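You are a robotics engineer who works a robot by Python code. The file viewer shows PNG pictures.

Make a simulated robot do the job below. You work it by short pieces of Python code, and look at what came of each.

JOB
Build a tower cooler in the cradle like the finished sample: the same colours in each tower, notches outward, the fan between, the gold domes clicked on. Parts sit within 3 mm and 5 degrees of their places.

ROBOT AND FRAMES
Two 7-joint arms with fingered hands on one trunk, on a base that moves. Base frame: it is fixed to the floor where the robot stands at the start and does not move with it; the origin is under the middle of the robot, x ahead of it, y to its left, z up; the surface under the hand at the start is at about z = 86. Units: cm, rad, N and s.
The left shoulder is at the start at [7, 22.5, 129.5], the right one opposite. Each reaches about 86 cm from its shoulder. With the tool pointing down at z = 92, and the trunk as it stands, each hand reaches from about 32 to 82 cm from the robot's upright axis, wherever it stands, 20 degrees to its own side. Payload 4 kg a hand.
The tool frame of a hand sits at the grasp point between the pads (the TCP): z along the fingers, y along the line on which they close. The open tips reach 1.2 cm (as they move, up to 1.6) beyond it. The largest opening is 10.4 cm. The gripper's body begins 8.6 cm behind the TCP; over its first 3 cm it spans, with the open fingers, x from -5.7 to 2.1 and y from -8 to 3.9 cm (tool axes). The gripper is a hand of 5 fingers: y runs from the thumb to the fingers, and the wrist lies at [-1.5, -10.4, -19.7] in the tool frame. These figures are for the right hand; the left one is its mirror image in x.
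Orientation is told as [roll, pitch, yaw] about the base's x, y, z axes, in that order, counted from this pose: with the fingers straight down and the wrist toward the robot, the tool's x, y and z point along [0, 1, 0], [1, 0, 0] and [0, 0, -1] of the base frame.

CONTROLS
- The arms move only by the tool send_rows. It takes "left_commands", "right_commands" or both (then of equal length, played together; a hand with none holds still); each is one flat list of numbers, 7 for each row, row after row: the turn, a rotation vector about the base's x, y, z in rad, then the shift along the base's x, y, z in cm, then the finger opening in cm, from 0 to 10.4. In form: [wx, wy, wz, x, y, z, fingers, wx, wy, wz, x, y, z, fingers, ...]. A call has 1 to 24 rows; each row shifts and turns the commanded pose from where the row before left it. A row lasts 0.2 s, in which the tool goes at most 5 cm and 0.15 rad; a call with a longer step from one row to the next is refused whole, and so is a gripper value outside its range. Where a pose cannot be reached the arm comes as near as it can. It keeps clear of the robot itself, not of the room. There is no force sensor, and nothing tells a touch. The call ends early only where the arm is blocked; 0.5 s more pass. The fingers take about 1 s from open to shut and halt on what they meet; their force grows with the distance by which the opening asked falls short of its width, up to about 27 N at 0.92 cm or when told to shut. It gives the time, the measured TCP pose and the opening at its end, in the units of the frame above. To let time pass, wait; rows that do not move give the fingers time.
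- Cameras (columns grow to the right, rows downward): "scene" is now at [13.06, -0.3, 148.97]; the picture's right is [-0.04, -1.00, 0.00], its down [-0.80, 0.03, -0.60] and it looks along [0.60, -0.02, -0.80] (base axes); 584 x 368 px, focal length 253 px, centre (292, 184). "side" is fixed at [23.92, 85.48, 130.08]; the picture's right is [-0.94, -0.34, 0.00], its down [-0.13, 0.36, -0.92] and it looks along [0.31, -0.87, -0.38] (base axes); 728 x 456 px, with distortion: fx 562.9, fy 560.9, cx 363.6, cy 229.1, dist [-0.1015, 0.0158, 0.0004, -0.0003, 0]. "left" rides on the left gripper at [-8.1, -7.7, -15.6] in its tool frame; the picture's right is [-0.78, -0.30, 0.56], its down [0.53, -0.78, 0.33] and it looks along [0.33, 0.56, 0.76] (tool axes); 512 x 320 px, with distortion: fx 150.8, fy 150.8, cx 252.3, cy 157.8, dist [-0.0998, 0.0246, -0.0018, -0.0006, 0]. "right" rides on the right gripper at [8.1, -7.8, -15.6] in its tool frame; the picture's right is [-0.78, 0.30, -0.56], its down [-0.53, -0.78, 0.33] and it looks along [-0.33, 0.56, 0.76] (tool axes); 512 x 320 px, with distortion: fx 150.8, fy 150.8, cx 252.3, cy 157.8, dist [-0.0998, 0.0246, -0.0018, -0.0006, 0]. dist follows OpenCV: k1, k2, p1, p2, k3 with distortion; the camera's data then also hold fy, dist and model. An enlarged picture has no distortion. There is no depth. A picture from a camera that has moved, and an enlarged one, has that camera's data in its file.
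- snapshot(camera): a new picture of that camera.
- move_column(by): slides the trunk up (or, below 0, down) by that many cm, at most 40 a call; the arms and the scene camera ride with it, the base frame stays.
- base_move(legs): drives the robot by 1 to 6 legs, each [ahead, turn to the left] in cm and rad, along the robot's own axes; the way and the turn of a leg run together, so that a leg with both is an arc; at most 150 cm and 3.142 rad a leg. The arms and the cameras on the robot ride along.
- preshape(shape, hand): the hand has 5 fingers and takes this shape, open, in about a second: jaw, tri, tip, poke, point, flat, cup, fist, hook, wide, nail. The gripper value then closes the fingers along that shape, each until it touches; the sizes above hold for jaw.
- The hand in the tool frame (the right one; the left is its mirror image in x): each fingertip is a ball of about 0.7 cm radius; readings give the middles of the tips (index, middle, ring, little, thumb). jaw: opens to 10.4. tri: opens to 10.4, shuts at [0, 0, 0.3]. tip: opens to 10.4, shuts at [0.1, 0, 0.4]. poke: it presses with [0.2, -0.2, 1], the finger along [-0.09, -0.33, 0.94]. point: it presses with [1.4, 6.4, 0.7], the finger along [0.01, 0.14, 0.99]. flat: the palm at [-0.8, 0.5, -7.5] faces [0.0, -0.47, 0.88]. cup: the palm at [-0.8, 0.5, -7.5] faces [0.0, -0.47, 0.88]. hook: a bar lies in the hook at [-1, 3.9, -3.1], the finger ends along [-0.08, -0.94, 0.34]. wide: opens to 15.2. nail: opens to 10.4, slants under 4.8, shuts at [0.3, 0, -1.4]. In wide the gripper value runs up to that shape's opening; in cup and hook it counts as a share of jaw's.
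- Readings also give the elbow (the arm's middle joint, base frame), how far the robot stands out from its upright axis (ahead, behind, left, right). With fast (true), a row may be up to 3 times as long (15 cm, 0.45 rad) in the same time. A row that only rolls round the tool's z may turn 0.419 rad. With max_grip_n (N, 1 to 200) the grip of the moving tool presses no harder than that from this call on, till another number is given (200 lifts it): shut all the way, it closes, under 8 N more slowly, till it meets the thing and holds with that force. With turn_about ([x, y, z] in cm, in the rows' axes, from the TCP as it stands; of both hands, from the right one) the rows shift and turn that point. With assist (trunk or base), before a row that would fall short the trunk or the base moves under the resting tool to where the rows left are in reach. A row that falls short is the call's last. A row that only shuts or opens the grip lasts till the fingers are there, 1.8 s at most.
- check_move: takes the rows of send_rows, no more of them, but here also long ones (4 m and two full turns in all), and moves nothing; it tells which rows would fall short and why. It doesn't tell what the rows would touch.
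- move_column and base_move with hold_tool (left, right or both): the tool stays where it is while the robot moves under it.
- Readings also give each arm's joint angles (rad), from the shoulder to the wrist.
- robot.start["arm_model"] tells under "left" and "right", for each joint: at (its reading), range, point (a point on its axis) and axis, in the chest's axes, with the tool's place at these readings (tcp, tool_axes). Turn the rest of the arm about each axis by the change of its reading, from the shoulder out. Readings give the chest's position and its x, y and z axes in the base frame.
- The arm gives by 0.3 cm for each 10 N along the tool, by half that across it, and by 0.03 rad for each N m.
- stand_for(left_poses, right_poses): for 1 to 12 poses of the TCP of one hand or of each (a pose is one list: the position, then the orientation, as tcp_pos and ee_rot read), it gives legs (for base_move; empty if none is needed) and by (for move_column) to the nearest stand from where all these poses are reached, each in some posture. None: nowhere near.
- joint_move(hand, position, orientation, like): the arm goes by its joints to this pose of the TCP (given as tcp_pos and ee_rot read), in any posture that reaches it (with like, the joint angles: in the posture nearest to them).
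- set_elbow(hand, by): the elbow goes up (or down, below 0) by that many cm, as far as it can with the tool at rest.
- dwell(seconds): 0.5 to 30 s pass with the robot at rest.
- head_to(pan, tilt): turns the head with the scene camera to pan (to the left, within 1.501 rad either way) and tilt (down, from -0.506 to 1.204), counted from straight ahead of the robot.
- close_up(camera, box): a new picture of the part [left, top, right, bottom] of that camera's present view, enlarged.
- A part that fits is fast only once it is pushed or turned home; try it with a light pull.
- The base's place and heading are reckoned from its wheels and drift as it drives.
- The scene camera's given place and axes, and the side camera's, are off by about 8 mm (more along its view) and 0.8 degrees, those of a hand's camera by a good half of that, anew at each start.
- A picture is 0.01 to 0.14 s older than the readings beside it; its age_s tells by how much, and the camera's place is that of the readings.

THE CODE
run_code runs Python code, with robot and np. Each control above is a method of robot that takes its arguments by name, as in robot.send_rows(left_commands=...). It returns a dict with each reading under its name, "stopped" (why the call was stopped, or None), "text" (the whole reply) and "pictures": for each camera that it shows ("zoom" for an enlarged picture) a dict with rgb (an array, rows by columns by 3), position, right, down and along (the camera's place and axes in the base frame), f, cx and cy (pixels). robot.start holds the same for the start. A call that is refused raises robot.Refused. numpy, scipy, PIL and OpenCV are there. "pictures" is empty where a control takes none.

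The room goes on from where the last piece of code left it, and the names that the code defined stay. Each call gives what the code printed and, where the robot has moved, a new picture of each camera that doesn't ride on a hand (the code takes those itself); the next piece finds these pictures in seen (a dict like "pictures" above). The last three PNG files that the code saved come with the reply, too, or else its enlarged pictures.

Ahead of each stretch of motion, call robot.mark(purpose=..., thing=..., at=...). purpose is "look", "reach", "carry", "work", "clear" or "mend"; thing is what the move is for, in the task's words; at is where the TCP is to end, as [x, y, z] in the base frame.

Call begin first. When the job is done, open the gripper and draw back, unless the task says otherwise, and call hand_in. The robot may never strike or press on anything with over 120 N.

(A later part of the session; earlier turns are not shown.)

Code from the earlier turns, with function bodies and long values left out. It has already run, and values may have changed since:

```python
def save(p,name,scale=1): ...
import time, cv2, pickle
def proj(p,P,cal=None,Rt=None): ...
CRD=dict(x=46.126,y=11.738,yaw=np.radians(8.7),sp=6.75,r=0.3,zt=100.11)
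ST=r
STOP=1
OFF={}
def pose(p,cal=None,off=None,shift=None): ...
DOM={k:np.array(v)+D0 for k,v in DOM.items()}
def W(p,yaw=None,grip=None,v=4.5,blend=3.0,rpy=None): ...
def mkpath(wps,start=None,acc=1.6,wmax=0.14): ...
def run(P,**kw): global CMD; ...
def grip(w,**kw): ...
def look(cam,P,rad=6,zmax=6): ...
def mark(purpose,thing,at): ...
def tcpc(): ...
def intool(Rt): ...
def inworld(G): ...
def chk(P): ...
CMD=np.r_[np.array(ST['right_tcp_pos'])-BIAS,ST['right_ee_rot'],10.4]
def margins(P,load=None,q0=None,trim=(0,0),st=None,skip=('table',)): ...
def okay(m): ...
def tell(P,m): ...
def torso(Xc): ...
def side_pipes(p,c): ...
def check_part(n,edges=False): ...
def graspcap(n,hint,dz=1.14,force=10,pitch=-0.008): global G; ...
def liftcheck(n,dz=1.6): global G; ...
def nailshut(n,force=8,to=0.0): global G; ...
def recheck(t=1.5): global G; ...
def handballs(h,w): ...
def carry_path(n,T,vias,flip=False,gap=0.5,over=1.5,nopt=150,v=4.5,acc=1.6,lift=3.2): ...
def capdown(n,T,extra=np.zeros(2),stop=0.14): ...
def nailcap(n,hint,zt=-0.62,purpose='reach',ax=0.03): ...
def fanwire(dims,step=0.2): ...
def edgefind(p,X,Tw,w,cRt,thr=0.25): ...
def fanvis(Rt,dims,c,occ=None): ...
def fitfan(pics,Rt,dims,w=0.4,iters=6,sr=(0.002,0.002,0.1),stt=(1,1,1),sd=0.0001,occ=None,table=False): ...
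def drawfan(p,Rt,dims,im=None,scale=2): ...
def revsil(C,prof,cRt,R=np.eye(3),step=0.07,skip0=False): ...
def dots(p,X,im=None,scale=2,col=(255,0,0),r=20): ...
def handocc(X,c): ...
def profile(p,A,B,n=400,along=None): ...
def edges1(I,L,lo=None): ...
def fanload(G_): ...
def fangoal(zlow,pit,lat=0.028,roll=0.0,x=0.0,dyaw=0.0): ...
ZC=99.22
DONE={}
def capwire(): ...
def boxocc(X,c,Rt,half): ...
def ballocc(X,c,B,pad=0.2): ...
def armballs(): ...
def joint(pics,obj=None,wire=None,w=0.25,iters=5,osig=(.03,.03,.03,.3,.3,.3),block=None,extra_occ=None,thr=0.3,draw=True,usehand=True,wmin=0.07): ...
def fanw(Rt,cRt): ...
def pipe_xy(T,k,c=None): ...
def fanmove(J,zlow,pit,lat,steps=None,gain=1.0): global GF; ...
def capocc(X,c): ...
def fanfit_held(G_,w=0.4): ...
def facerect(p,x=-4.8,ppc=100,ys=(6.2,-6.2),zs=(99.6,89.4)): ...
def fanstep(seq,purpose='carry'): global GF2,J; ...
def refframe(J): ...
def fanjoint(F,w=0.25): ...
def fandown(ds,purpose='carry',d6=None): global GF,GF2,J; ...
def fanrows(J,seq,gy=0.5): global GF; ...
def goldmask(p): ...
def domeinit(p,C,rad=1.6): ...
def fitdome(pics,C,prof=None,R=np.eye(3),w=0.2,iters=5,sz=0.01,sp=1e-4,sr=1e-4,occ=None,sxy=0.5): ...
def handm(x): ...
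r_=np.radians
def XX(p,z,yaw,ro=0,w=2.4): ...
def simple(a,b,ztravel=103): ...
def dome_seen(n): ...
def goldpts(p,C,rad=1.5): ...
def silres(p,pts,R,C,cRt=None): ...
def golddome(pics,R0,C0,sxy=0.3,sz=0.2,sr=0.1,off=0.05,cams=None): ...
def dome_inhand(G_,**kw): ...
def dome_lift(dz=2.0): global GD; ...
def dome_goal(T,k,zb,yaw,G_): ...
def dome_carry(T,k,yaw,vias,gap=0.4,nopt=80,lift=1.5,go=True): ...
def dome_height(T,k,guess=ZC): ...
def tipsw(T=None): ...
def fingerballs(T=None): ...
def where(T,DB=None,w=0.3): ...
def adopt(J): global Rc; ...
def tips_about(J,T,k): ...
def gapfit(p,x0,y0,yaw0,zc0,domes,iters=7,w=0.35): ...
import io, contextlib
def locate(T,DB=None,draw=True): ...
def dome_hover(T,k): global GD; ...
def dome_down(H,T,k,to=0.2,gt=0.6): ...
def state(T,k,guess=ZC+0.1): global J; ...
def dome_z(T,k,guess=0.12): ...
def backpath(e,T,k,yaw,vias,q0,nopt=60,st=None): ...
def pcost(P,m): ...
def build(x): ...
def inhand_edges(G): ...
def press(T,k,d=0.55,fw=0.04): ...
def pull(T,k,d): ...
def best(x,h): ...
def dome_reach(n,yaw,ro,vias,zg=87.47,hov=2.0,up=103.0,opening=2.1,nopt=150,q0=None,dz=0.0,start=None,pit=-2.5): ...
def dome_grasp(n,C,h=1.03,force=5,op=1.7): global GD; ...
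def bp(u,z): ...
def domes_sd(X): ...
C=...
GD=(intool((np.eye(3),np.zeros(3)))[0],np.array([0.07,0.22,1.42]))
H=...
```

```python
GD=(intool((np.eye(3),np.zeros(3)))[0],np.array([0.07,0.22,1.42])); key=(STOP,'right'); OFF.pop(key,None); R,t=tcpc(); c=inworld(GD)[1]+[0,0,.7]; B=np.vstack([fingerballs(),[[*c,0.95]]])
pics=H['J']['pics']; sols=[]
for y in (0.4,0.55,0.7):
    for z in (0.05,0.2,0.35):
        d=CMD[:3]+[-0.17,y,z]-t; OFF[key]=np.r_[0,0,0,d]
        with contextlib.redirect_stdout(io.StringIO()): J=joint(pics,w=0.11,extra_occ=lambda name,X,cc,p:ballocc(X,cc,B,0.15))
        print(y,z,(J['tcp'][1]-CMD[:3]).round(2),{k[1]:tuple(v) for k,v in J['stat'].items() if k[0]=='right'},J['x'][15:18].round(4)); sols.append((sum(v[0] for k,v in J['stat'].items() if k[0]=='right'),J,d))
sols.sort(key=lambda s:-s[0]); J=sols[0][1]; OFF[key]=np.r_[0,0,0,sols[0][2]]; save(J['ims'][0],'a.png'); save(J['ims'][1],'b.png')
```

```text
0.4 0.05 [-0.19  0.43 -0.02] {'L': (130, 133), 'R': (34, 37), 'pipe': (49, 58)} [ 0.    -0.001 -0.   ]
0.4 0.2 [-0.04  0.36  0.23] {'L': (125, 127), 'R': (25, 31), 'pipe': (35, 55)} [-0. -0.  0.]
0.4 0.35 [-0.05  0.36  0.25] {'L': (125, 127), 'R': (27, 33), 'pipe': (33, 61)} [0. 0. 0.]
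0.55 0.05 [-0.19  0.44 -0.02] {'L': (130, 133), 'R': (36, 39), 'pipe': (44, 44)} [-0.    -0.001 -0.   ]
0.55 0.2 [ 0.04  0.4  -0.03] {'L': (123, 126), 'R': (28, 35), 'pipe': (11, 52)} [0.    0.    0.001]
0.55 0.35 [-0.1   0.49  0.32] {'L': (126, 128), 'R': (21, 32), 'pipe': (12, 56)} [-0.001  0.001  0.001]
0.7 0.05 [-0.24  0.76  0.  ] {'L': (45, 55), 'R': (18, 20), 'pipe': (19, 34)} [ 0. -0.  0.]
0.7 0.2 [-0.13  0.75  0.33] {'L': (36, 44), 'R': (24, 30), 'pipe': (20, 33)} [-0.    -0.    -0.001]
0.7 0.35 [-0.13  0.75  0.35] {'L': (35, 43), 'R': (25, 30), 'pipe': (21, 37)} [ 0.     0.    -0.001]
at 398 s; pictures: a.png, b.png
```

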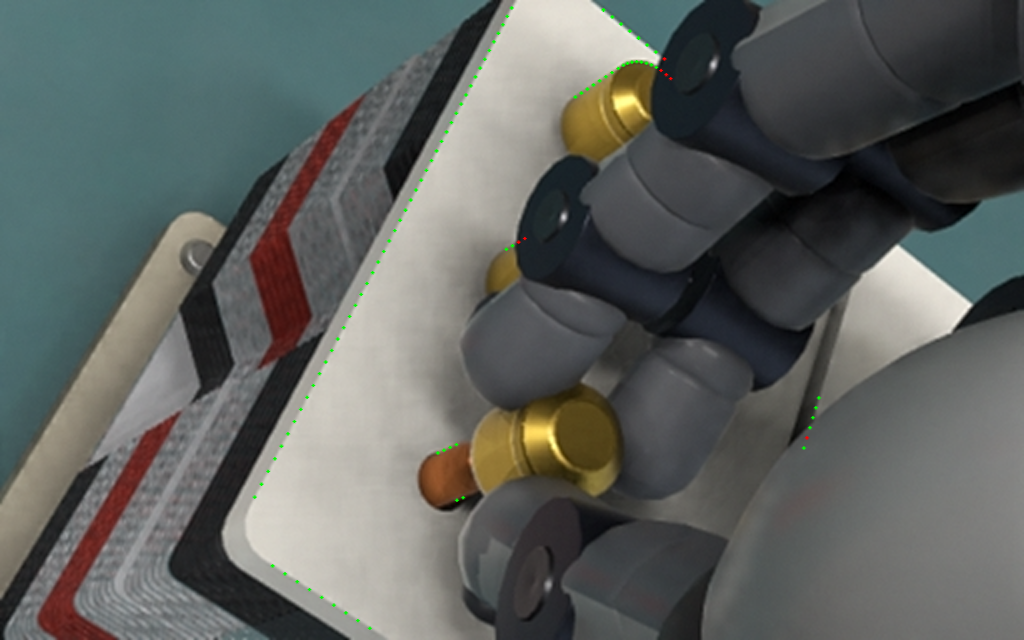

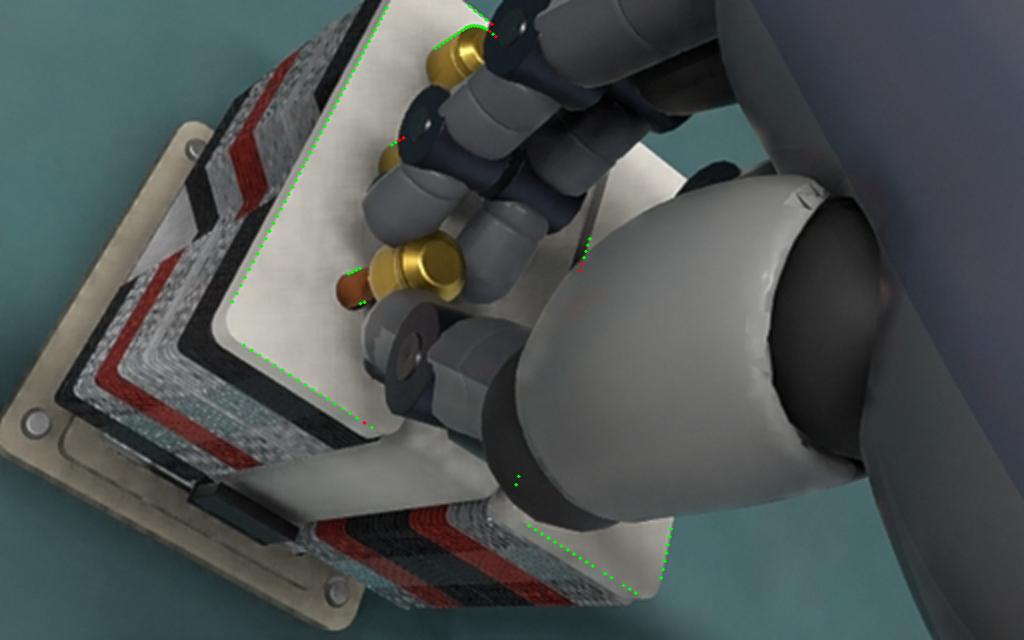

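```python
_gp=goldpts
def gp_low(p,C,rad=1.5):
    q=_gp(p,C,rad)
    return q if q is None or p['cam']!='side' else q[q[:,1]>proj(p,C)[1]]
Rh,th=J['tcp']; x=J['x']; cams=sorted({p['cam'] for p in pics}); c=th+Rh@GD[1]+[0,0,.7]
ph,ps=look('right',c,rad=2),look('side',c,rad=2); R0,t0=pose(ph); Rr,tr=tcpc(); cR=(Rh@Rr.T@R0,th+Rh@Rr.T@(t0-tr)); Rs,ts=pose(ps); cS=(Rs,ts+x[18+6*cams.index('side'):][:3])
goldpts=gp_low
try: D=golddome([ph,ps],Rh@GD[0],th+Rh@GD[1],off=0.025,sr=0.06,cams={'right':cR,'side':cS})
finally: goldpts=_gp
pp=J['F']['L',-1][1]; G2=(Rh.T@D['R'],Rh.T@(D['C']-th)); print('in hand',G2[1].round(2),'| underside - pipe tip',(D['C']-pp).round(3),'axis',D['R'][:,2].round(3),D['n'],D['off'].round(2)); save(D['im'],'a.png',1.4); H=dict(J=J,D=D,pipe=pp,tcp=(Rh,th))
```

```text
in hand [0.12 0.28 1.28] | underside - pipe tip [-0.05  -0.164  0.579] axis [-0.04   0.008  0.999] [(112, 119), (50, 56)] [ 0.03 -0.    0.02]
at 398 s; pictures: a.png
```

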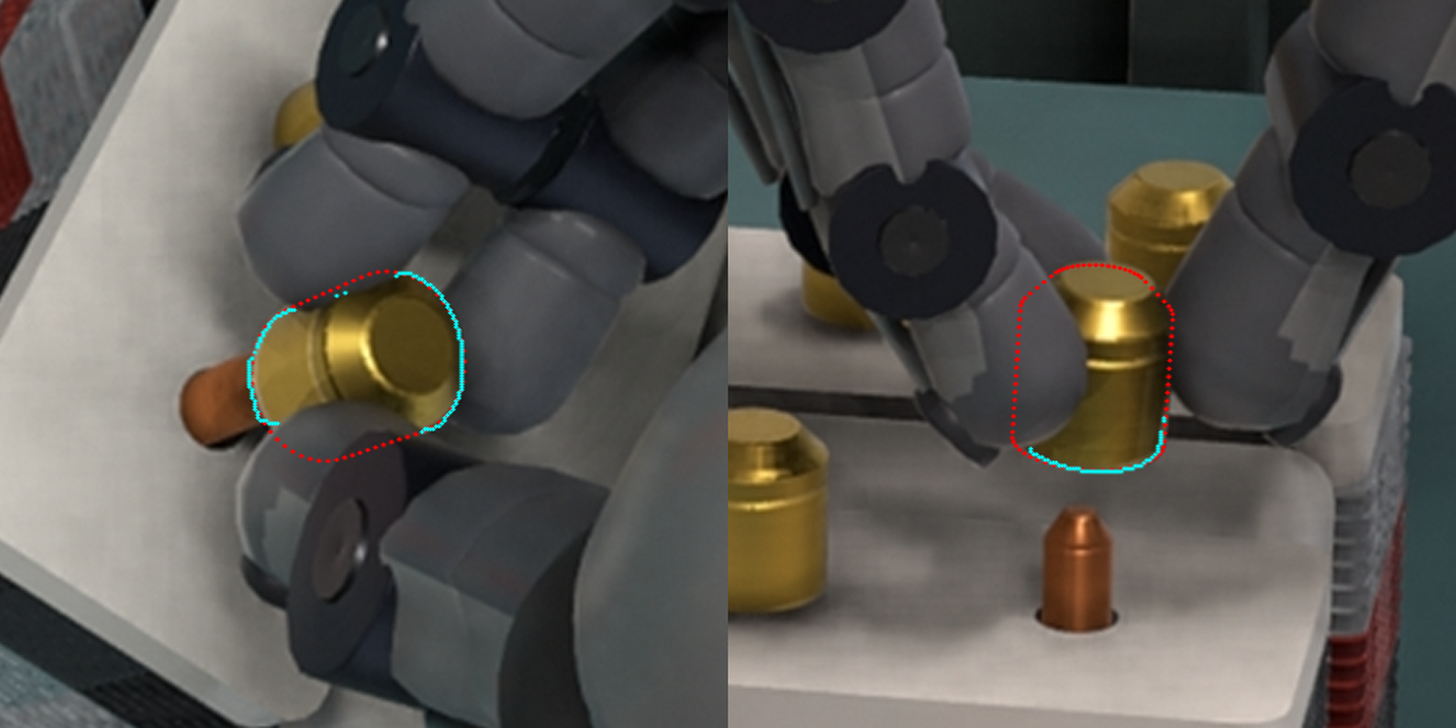

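```python
def locate(T,DB=None):
    B=fingerballs() if DB is None else np.vstack([fingerballs(),DB]); key=(STOP,'right'); OFF.pop(key,None); R,t=tcpc()
    pics=[p for p in [look('right',[*pipe_xy(T,0),99.5],rad=5),look('right',[CRD['x'],CRD['y'],99.5],rad=8),look('side',[CRD['x'],CRD['y'],99.5],rad=7)] if p is not None]; best=None; d0=CMD[:3]+[-0.19,0.45,0]-t
    for d in [np.zeros(3),d0,np.r_[d0[:2],0],np.r_[d0[:2],-0.12],np.r_[d0[:2],0.12]]:
        OFF[key]=np.r_[0,0,0,d]
        with contextlib.redirect_stdout(io.StringIO()) as so: J=joint(pics,w=0.12,extra_occ=lambda name,X,cc,p:ballocc(X,cc,B,0.15))
        sc=sum(v[0]*(2 if k[1]=='pipe' else 1) for k,v in J['stat'].items() if k[0]=='right')
        if best is None or sc>best[0]: best=(sc,J,so.getvalue(),d)
    sc,J,txt,d=best; print(txt,end=''); OFF[key]=np.r_[0,0,0,d]; J['pics']=pics; print('true-cmd',(J['tcp'][1]-CMD[:3]).round(2)); return J
D=dome_down(H,'L',-1,to=0.2,gt=0.4); print(dome_z('L',-1))
```

```text
t 398.9 stop 205 tcp [ 43.04  14.88 100.61] err [-0.13  0.49 -0.09] [ 3. -3.  5.] w 0.65 elbow [37.82, -18.75, 112.68] swivel 48 q [0.604, 0.419, -1.426, 2.264, -0.007, -1.796, 1.4] chest z 137.97 stopped: None
[[0.81, 0.99, 0.25], [-0.89, 0.93, 0.28], [-2.5, -0.55, -6.41], [-3.62, -0.64, -6.91], [0.02, -1.06, 0.33]]
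{'right L': (114, 116), 'right R': (36, 40), 'right pipe': (10, 24), 'side L': (90, 96), 'side R': (48, 49), 'side pipe': (158, 169)}
caps [-0.     0.012 -0.001 -0.004  0.03  -0.   ] cooler [ 0.005  0.006 -0.   ] {'right': [0.051, 0.04, 0.018], 'side': [-0.007, -0.008, -0.009]}
true-cmd [-0.14  0.49  0.02]
[[0.68, 0.78, 1.29], [0.75, -0.92, 1.24], [-1.3, -0.16, 1.14]]
dome underside over cap 0.297 xy [ 0.08 -0.04] axis [-0.054  0.067  0.996] [(101, 123)]
(0.283, (63, 118))
at 399 s; pictures: scene, side, a.png, b.png
```

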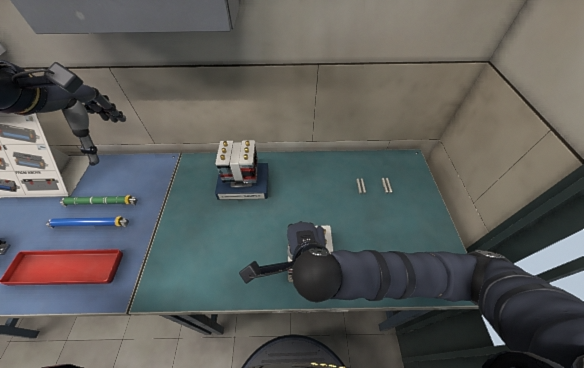

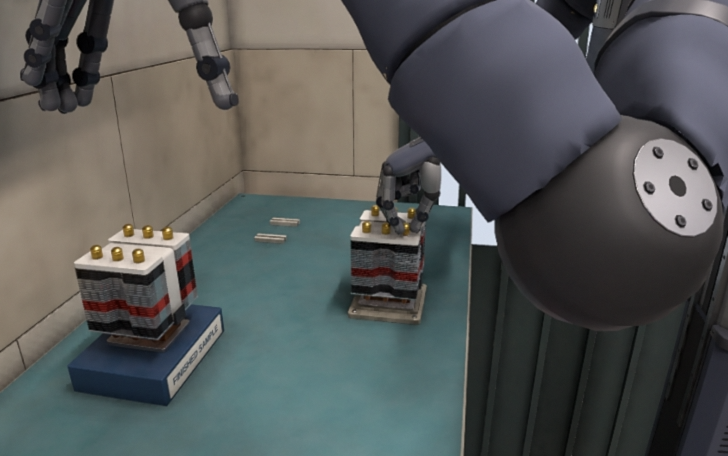

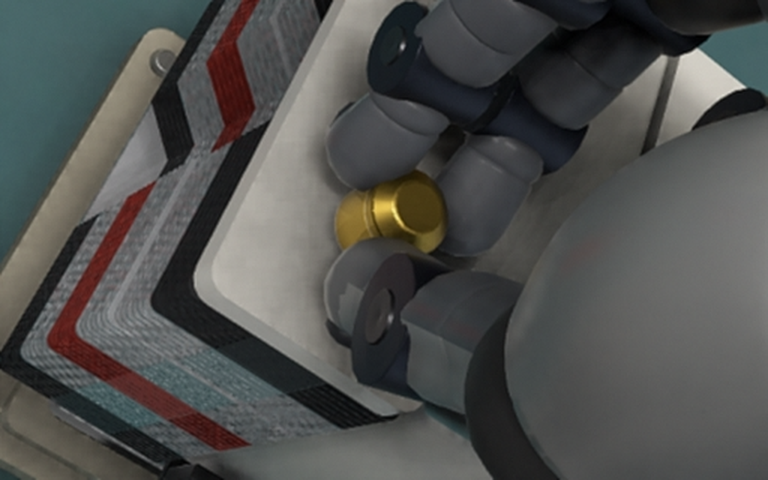

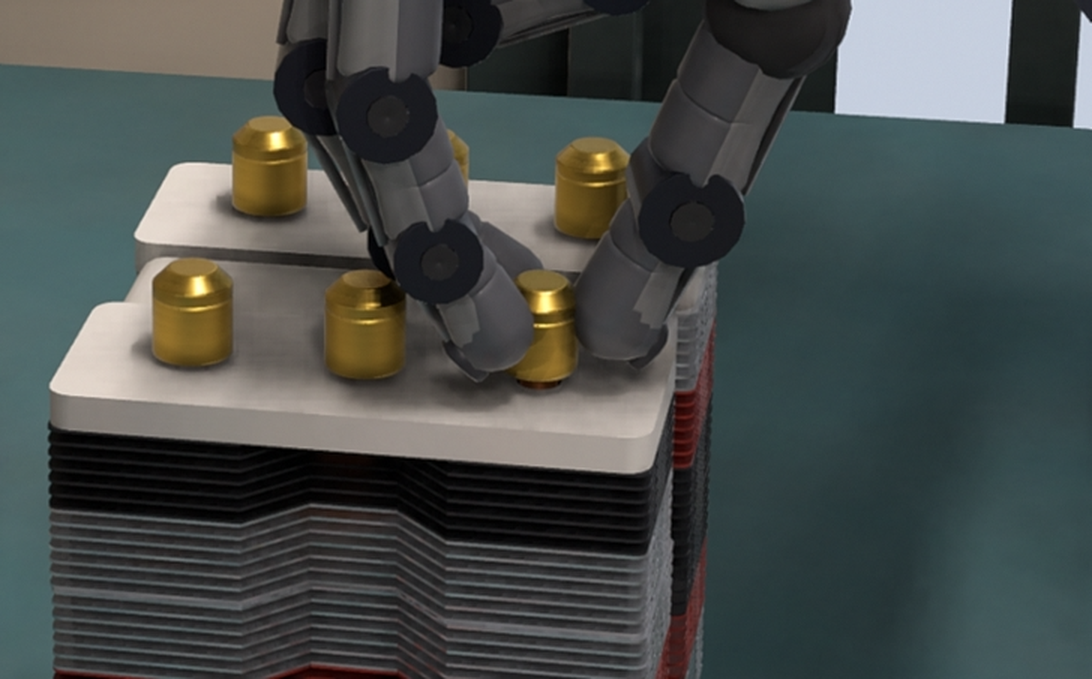

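```python
D=press('L',-1,0.6,fw=0.02)
```

```text
t 399.8 stop 206 tcp [ 43.15  14.79 100.4 ] err [-0.04  0.4   0.3 ] [  7. -12.   4.] w 0.71 elbow [37.91, -19.1, 112.36] swivel 48 q [0.597, 0.422, -1.433, 2.258, -0.023, -1.784, 1.403] chest z 137.92 stopped: None
[[0.81, 0.99, 0.25], [-0.91, 0.8, 0.39], [-2.5, -0.55, -6.41], [-3.62, -0.64, -6.91], [0.05, -0.93, 0.37]]
{'right L': (115, 117), 'right R': (31, 38), 'right pipe': (8, 23), 'side L': (91, 96), 'side R': (48, 48), 'side pipe': (150, 160)}
caps [-0.002  0.045 -0.    -0.005  0.038 -0.   ] cooler [ 0.003  0.007 -0.   ] {'right': [0.018, 0.011, -0.084], 'side': [-0.004, -0.007, -0.009]}
true-cmd [-0.17  0.46  0.33]
[[0.67, 0.76, 1.02], [0.62, -0.97, 0.85], [-1.18, -0.14, 0.81]]
dome underside over cap 0.083 xy [ 0.03 -0.02] axis [-0.017  0.032  0.999] [(103, 114)]
(0.079, (100, 113))
at 400 s; pictures: scene, side, a.png, b.png
```

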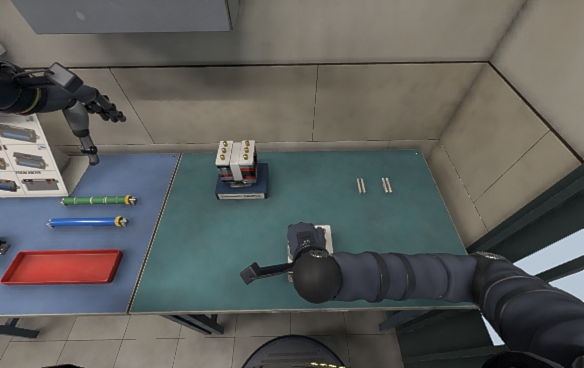

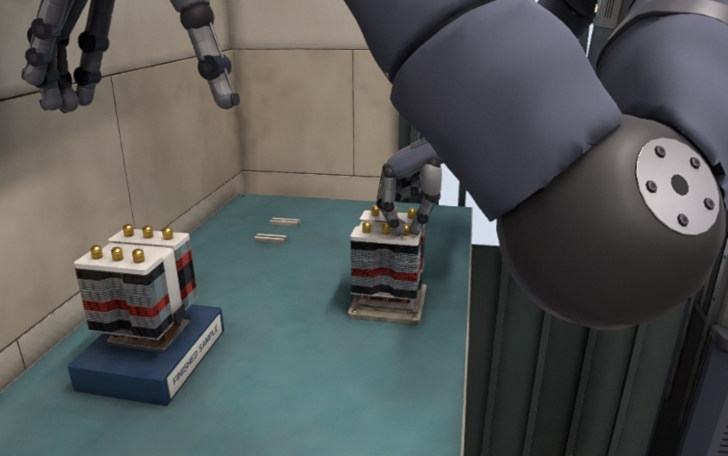

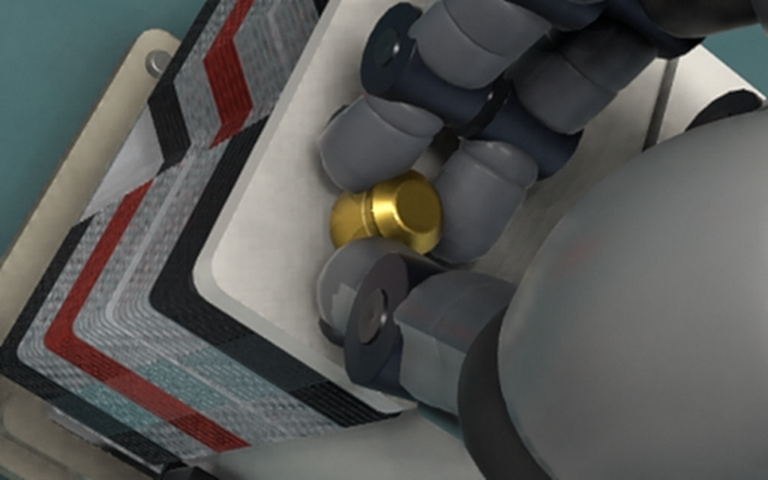

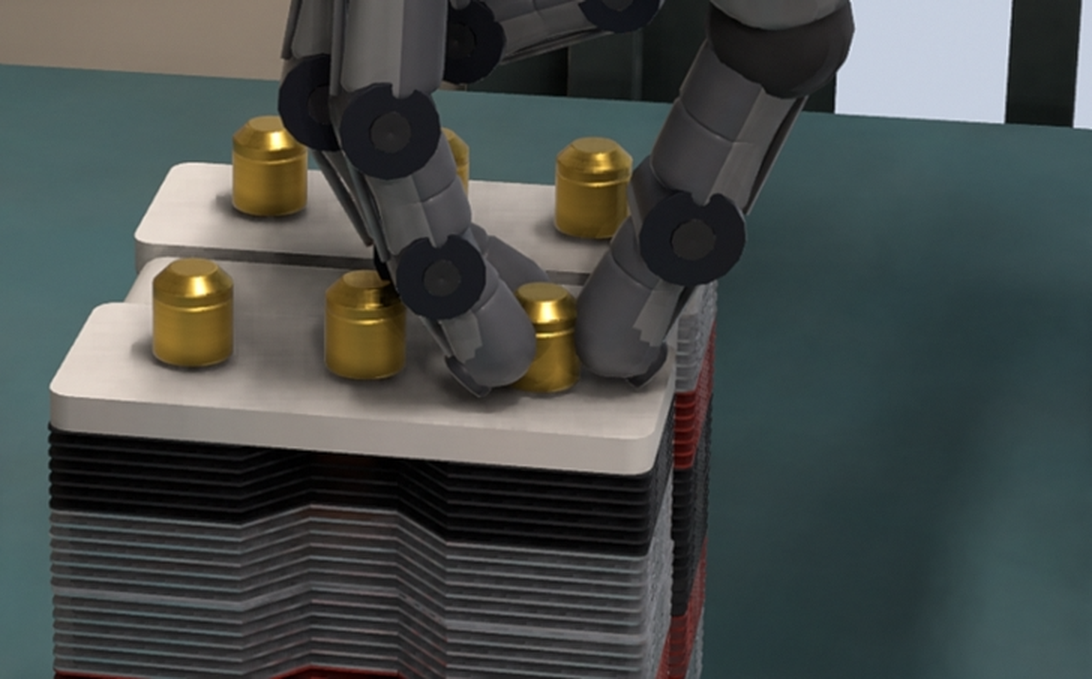

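```python
D=pull('L',-1,0.55)
```

```text
t 400.6 stop 207 tcp [ 42.96  14.85 100.5 ] err [-0.23  0.46 -0.15] [-0.  0.  3.] w 0.71 elbow [37.82, -18.62, 112.59] swivel 48 q [0.6, 0.419, -1.424, 2.26, -0.01, -1.794, 1.398] chest z 138.0 stopped: None
[[0.81, 0.99, 0.25], [-0.91, 0.8, 0.39], [-2.5, -0.55, -6.41], [-3.62, -0.64, -6.91], [-0.03, -0.93, 0.32]]
{'right L': (116, 120), 'right R': (36, 39), 'right pipe': (9, 24), 'side L': (94, 97), 'side R': (46, 46), 'side pipe': (152, 162)}
caps [-0.002  0.053 -0.001 -0.005  0.036  0.002] cooler [ 0.004  0.004 -0.   ] {'right': [0.023, 0.025, -0.048], 'side': [-0.005, -0.005, -0.01]}
true-cmd [-0.17  0.48 -0.08]
[[0.67, 0.77, 1.14], [0.62, -0.96, 0.98], [-1.18, -0.21, 1.01]]
dome underside over cap 0.082 xy [ 0.02 -0.02] axis [-0.014  0.031  0.999] [(106, 117)]
(0.079, (105, 116))
at 401 s; pictures: scene, side, a.png, b.png
```

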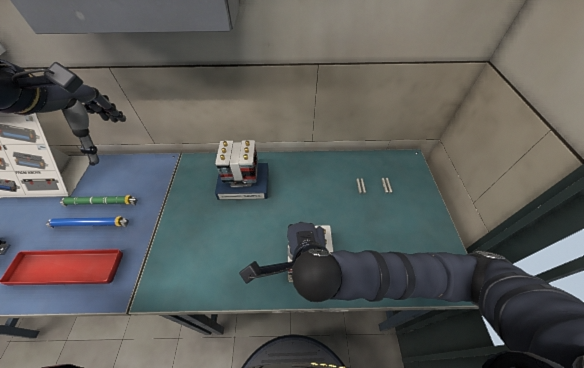

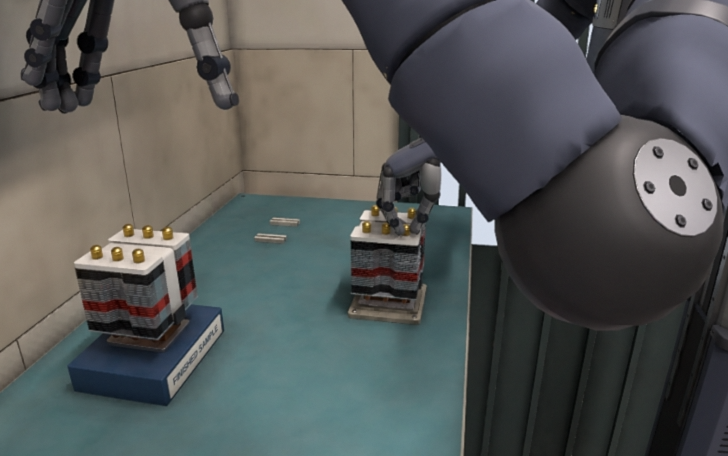

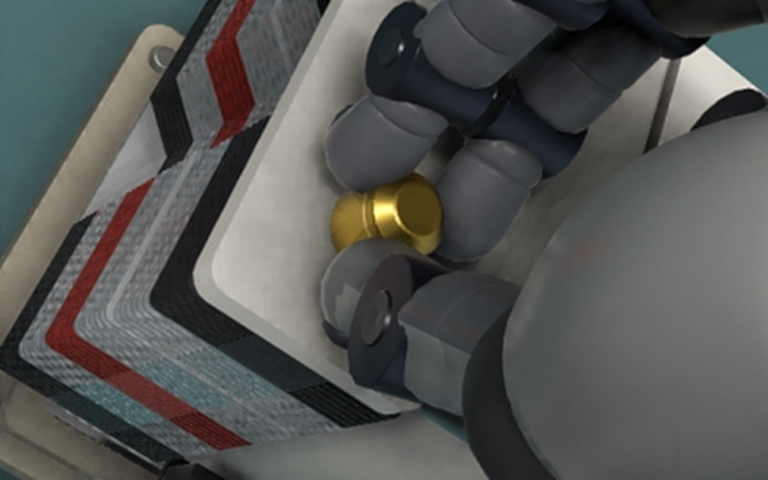

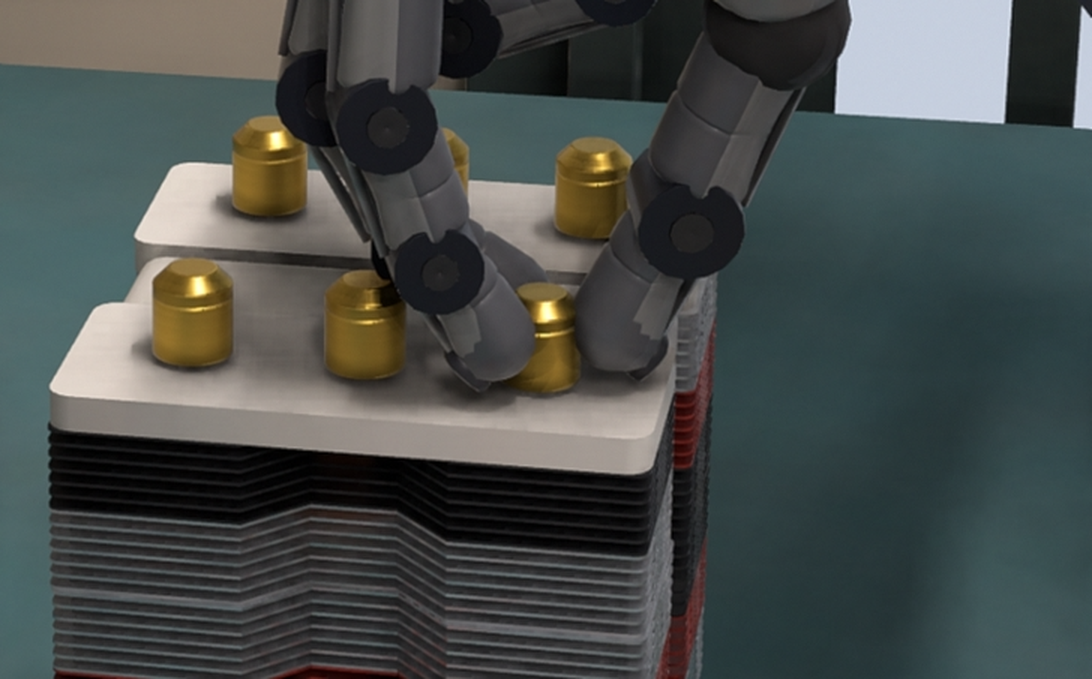

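```python
DONE[('L',-1)]=ZC+0.075; DOM.pop('d1',None); S=CMD.copy(); S[6]=1.4; cand=[]
for end,pit,yw in [((58,-2,112),-20,5),((62,-2,112),-25,10),((62,-6,110),-25,0),((60,6,114),-25,15),((64,0,114),-35,15)]:
    P=mkpath([W([*S[:2],103.4],v=2,blend=0.8),W([S[0]+4,S[1]-1.5,107.5],rpy=np.array([0,r_(pit*0.45),S[5]]),grip=3.0,blend=4),W(end,rpy=np.array([0,r_(pit),r_(yw)]),grip=10.4)],start=S); m=margins(P,trim=(2,0)); print(end,pit,yw); tell(P,m); print('  wall',round(m['arm']['rwall'],1)); cand.append((P,m))
```

```text
(58, -2, 112) -20 5
NOT OK rows 9 hand {'pipes': 2.9, 'domes': 2.6} arm {'rwall': -2.5} joint 4 0.06 swivel end 76
  wall -2.5
(62, -2, 112) -25 10
NOT OK rows 10 hand {'pipes': 2.8, 'domes': 2.4} arm {'rwall': -3.3} joint 4 0.09 swivel end 80
  wall -3.3
(62, -6, 110) -25 0
NOT OK rows 10 hand {'pipes': 3.0, 'domes': 2.6} arm {'rwall': -3.7} joint 4 0.09 swivel end 81
  wall -3.7
(60, 6, 114) -25 15
NOT OK rows 8 hand {'domes': 2.7} arm {'rwall': 1.5} joint 4 0.11 swivel end 70
  wall 1.5
(64, 0, 114) -35 15
NOT OK rows 10 hand {'pipes': 2.9, 'domes': 2.5} arm {'rwall': -3.3} joint 4 0.09 swivel end 82
  wall -3.3
at 401 s; pictures: none, as the robot has not moved
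```

```python
cand=[]
for end,pit,yw in [((55,17,113),-15,15),((57,16,114),-22,15),((52,19,113),-18,22)]:
    P=mkpath([W([*S[:2],103.4],v=2,blend=0.8),W([S[0]+3.5,S[1]+0.8,107.0],rpy=np.array([0,r_(pit*0.5),S[5]]),grip=3.0,blend=4),W(end,rpy=np.array([0,r_(pit),r_(yw)]),grip=10.4)],start=S); m=margins(P,trim=(2,0)); print(end,pit,yw); tell(P,m); print('  wall',round(m['arm']['rwall'],1)); cand.append((P,m))
print(cand[1][0].round(2))
```

```text
(55, 17, 113) -15 15
OK rows 7 hand {'pipes': 2.8, 'domes': 2.5} arm {} joint 6 0.12 swivel end 57
  wall 13.3
(57, 16, 114) -22 15
OK rows 7 hand {'domes': 2.7} arm {} joint 6 0.13 swivel end 60
  wall 12.0
(52, 19, 113) -18 22
OK rows 7 hand {'pipes': 2.7, 'domes': 2.3} arm {} joint 6 0.12 swivel end 57
  wall 13.3
[[ 43.19  14.39 100.65   0.01  -0.03   0.21   1.4 ]
 [ 43.19  14.39 101.95   0.01  -0.03   0.21   1.4 ]
 [ 43.87  14.55 104.1    0.01  -0.06   0.21   1.71]
 [ 46.58  15.1  106.73   0.    -0.17   0.21   3.06]
 [ 50.19  15.47 109.38   0.    -0.26   0.23   5.51]
 [ 53.7   15.74 111.76   0.    -0.32   0.24   8.03]
 [ 56.01  15.92 113.33   0.    -0.37   0.26   9.69]
 [ 57.    16.   114.     0.    -0.38   0.26  10.4 ]]
at 401 s; pictures: none, as the robot has not moved
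```

```python
P,m=cand[1]
if okay(m) and chk(P): mark('clear','gold dome',P[-1]); grip(1.4); run(P); time.sleep(1.5)
print([(d,dome_z(*d)) for d in DONE])
save(look('side',[CRD['x'],CRD['y'],93.5],rad=10),'a.png',2); save(look('side',[71.5,37,97],rad=10),'b.png',2)
r=robot.snapshot(camera='right'); save(r['pictures']['right'],'c.png',2)
```

```text
t 401.7 stop 208 tcp [ 42.98  14.92 100.83] err [-0.21  0.53  0.18] [ 4. -3.  4.] w 1.3 elbow [38.06, -18.61, 112.52] swivel 48 q [0.602, 0.417, -1.422, 2.26, -0.01, -1.794, 1.396] chest z 138.02 stopped: None
tips [[0.93, 1.19, 0.26], [-0.87, 1.05, 0.31], [-2.5, -0.55, -6.41], [-3.62, -0.64, -6.91], [-0.03, -1.32, 0.37]]
t 403.6 stop 209 tcp [ 56.83  16.43 113.96] err [-0.17  0.43 -0.04] [-1. -3.  5.] w 9.72 elbow [44.39, -18.86, 119.14] swivel 60 q [0.894, 0.456, -1.271, 2.234, 0.024, -1.67, 1.246] chest z 138.04 stopped: None
[(('L', 1), (0.082, (95, 102))), (('L', 0), (0.077, (83, 97))), (('R', 1), (0.085, (84, 89))), (('R', 0), (0.074, (71, 79))), (('R', -1), (0.079, (75, 88))), (('L', -1), (0.073, (87, 93)))]
at 404 s; pictures: scene, side, a.png, b.png, c.png
```

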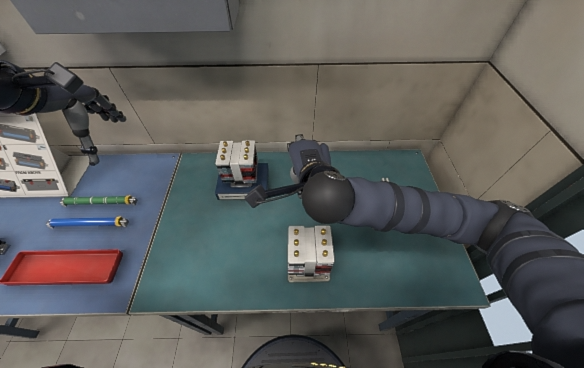

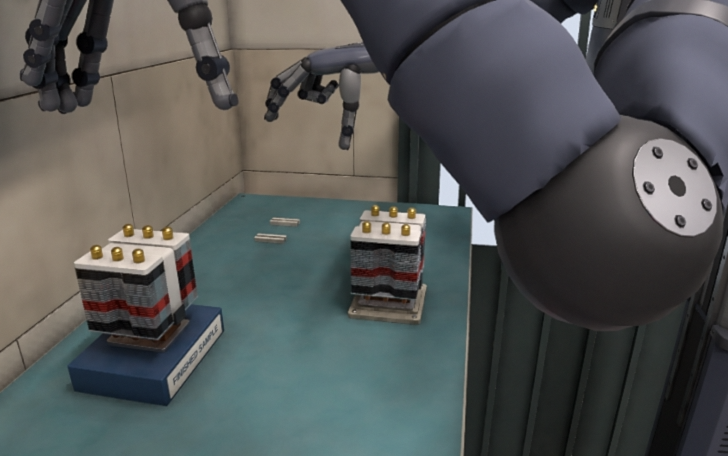

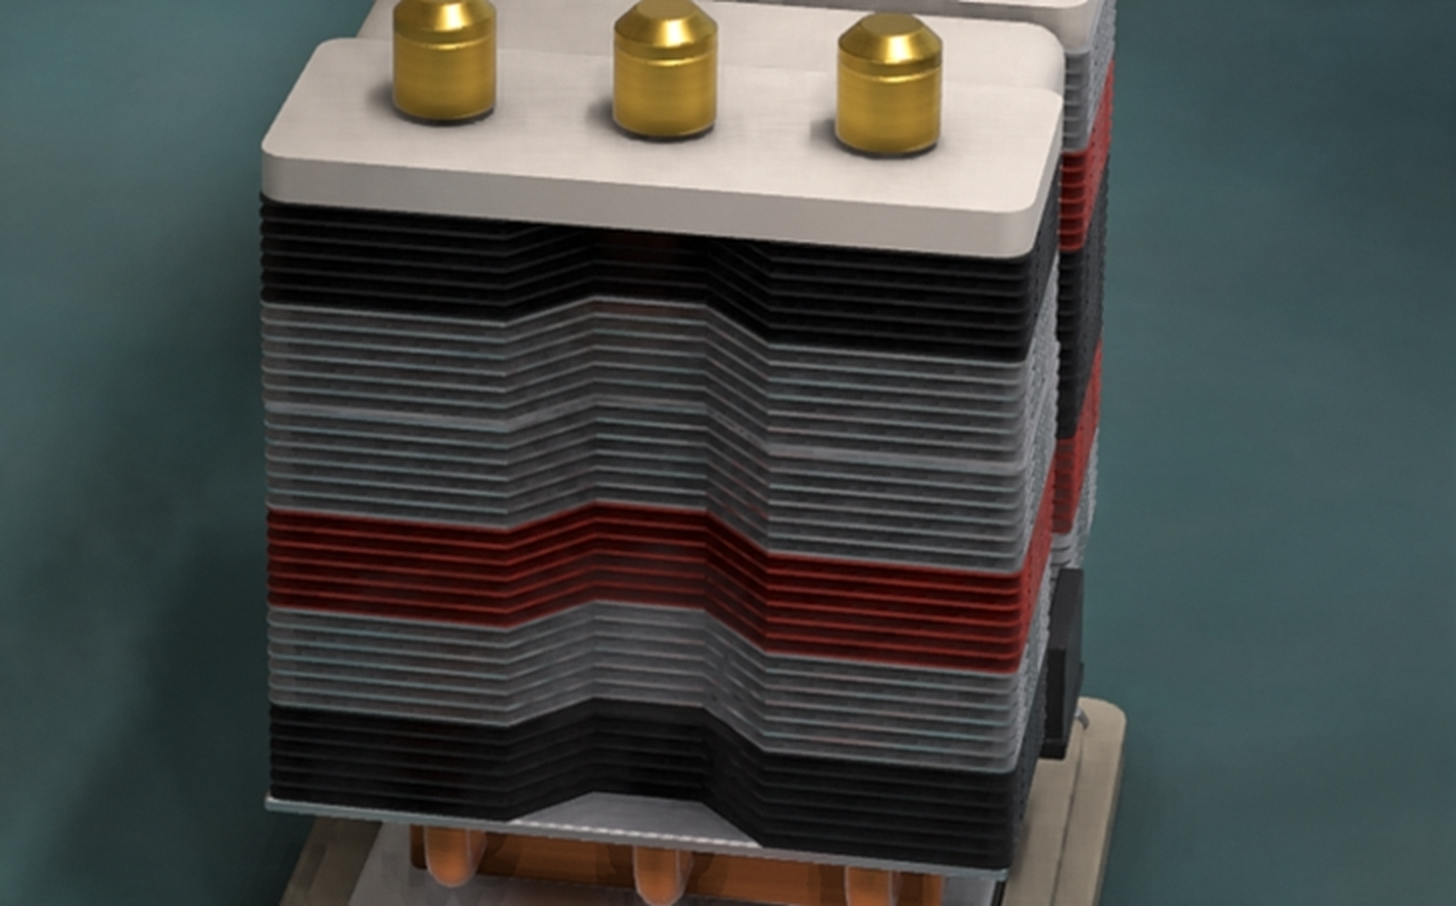

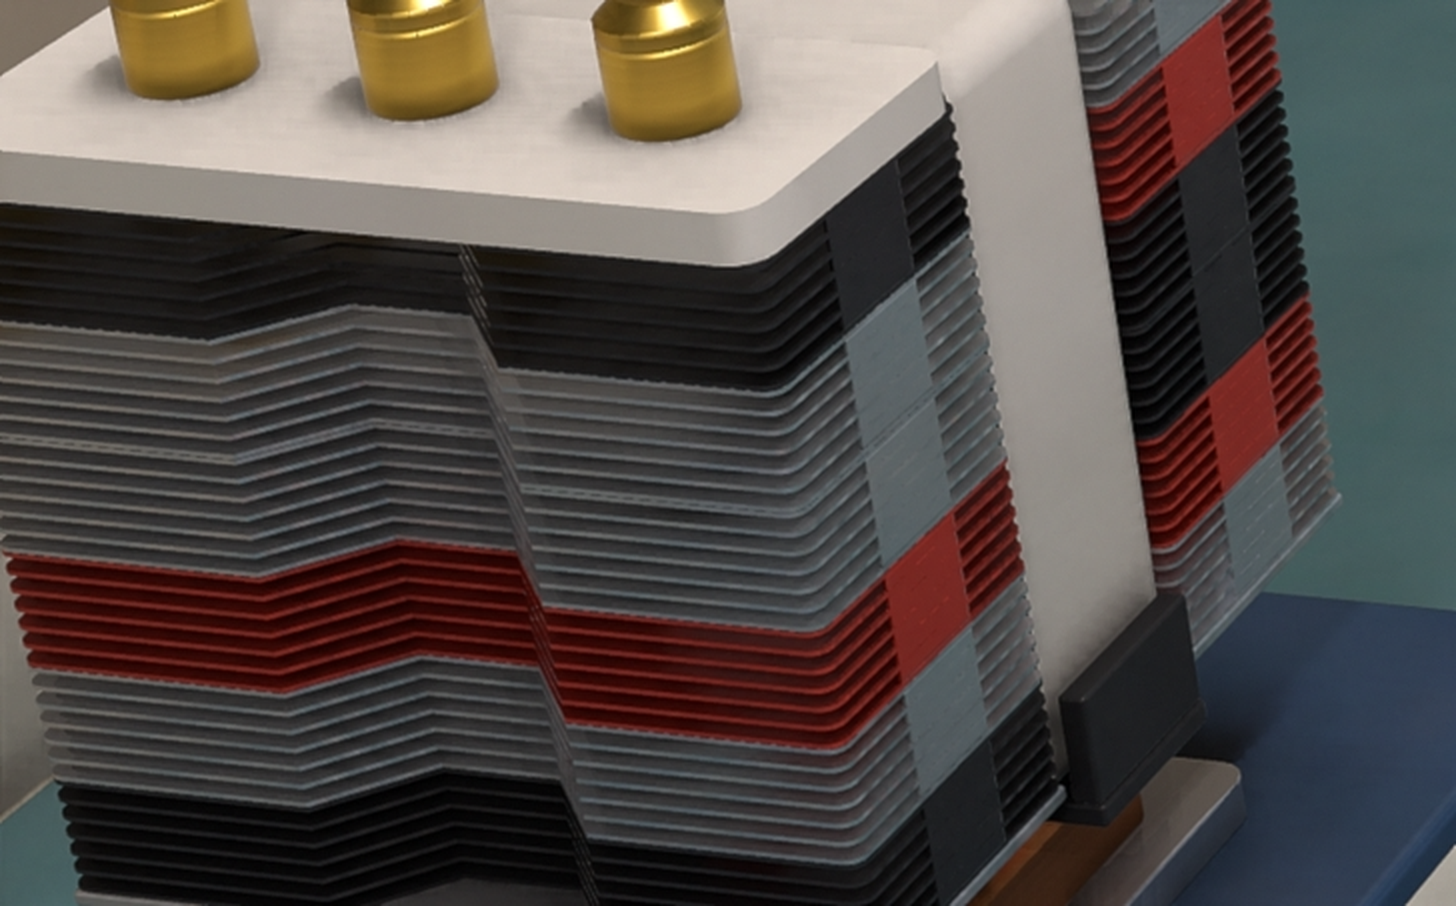

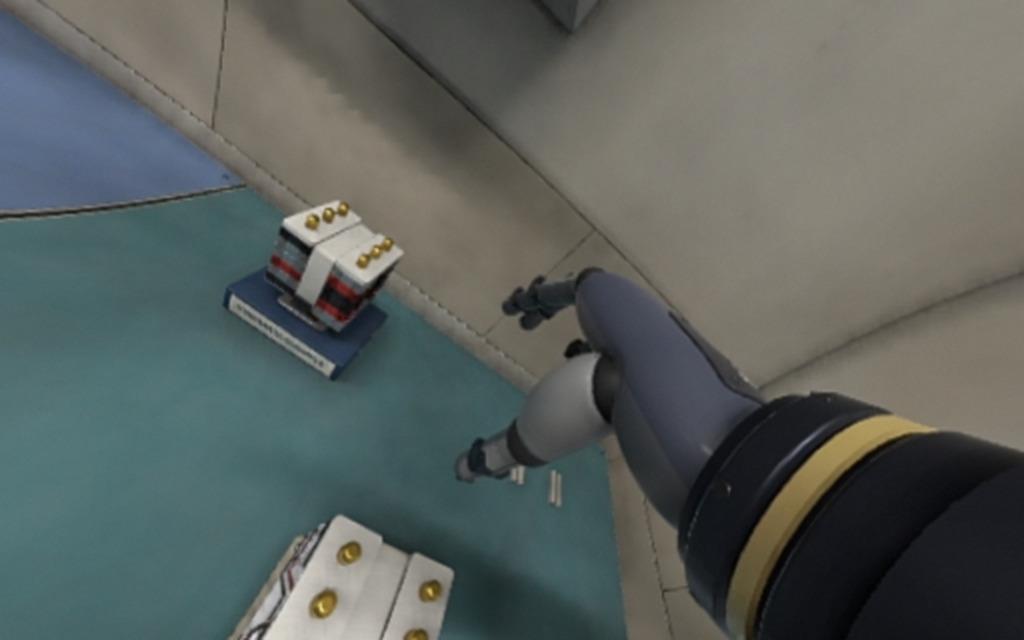

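```python
save(look('scene',[CRD['x'],CRD['y'],94],rad=10),'a.png',2); save(look('scene',[71.5,37,97],rad=11),'b.png',2); save(look('side',[CRD['x'],CRD['y']+3,87.5],rad=8),'c.png',2)
print(ST['right_gripper_width'],ST['left_gripper_width'],ST['left_tcp_pos'])
```

```text
9.72 10.37 [52.03, 53.41, 124.11]
at 404 s; pictures: a.png, b.png, c.png
```

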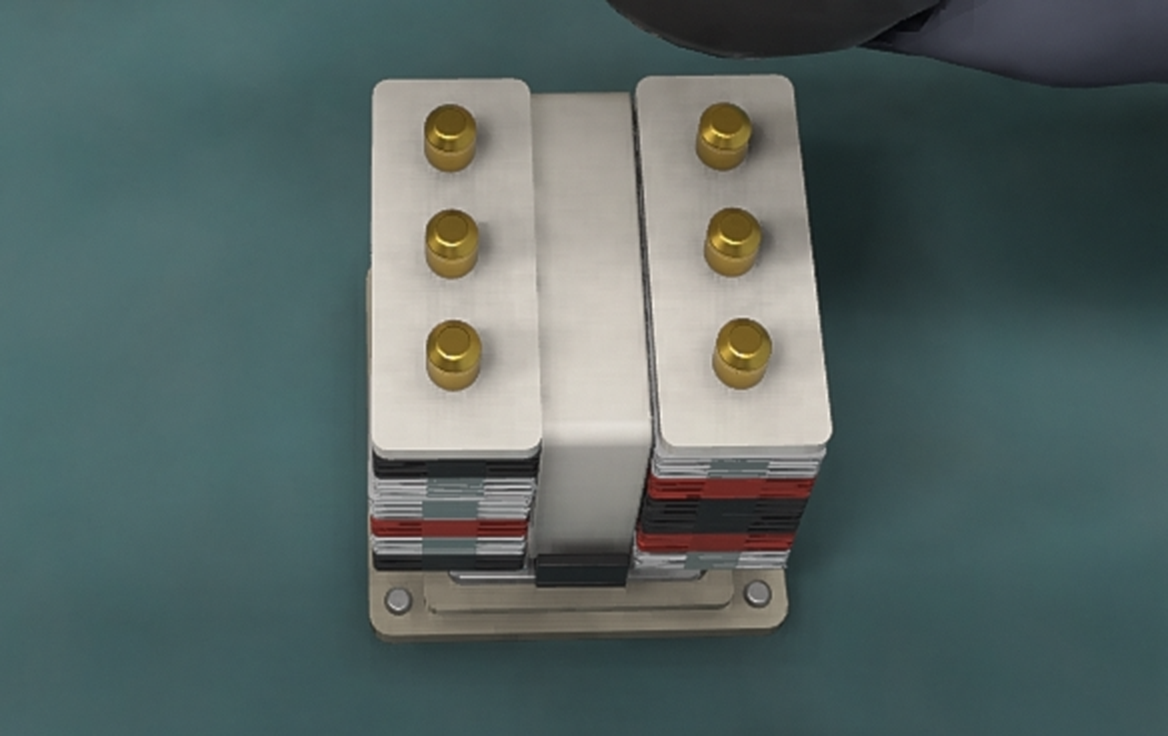

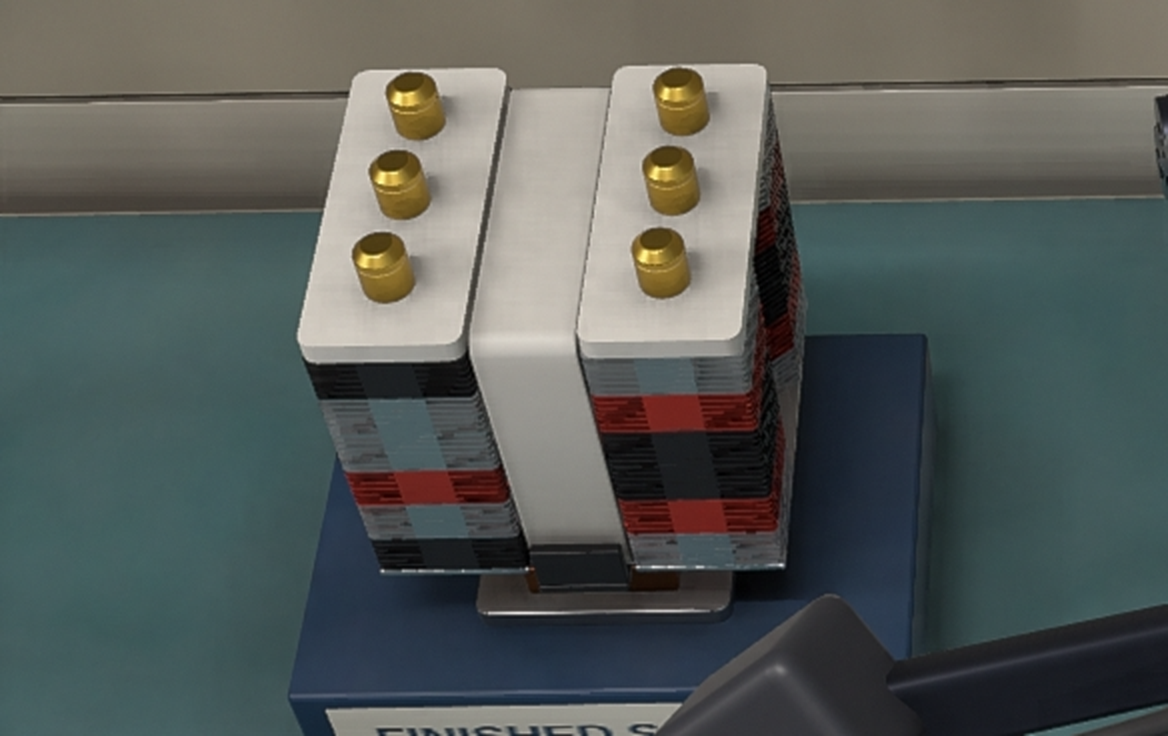

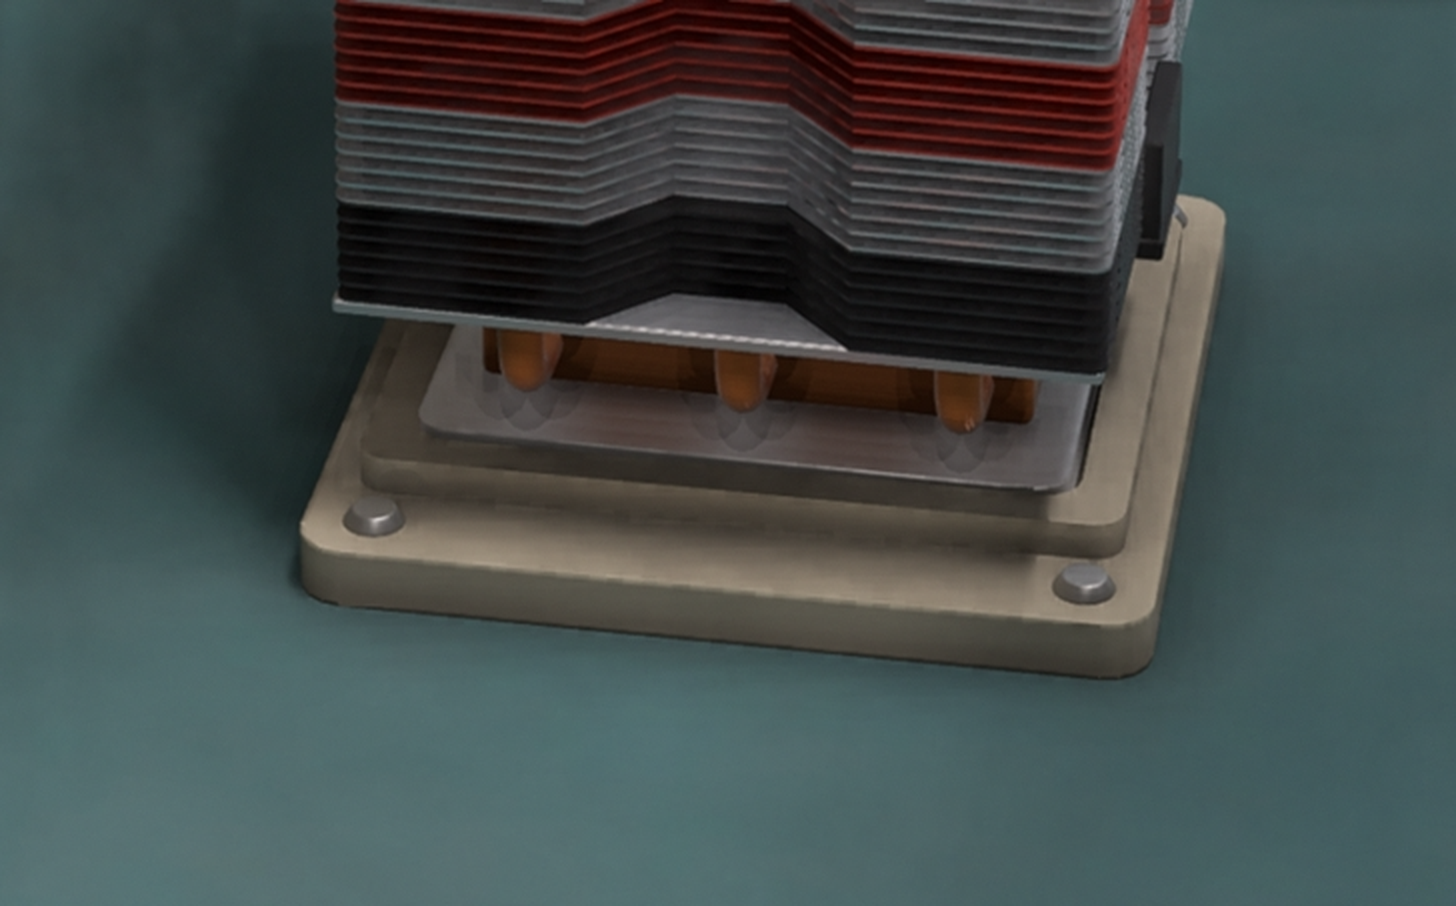

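Request:
hand_in()

```text
Handed in.
```

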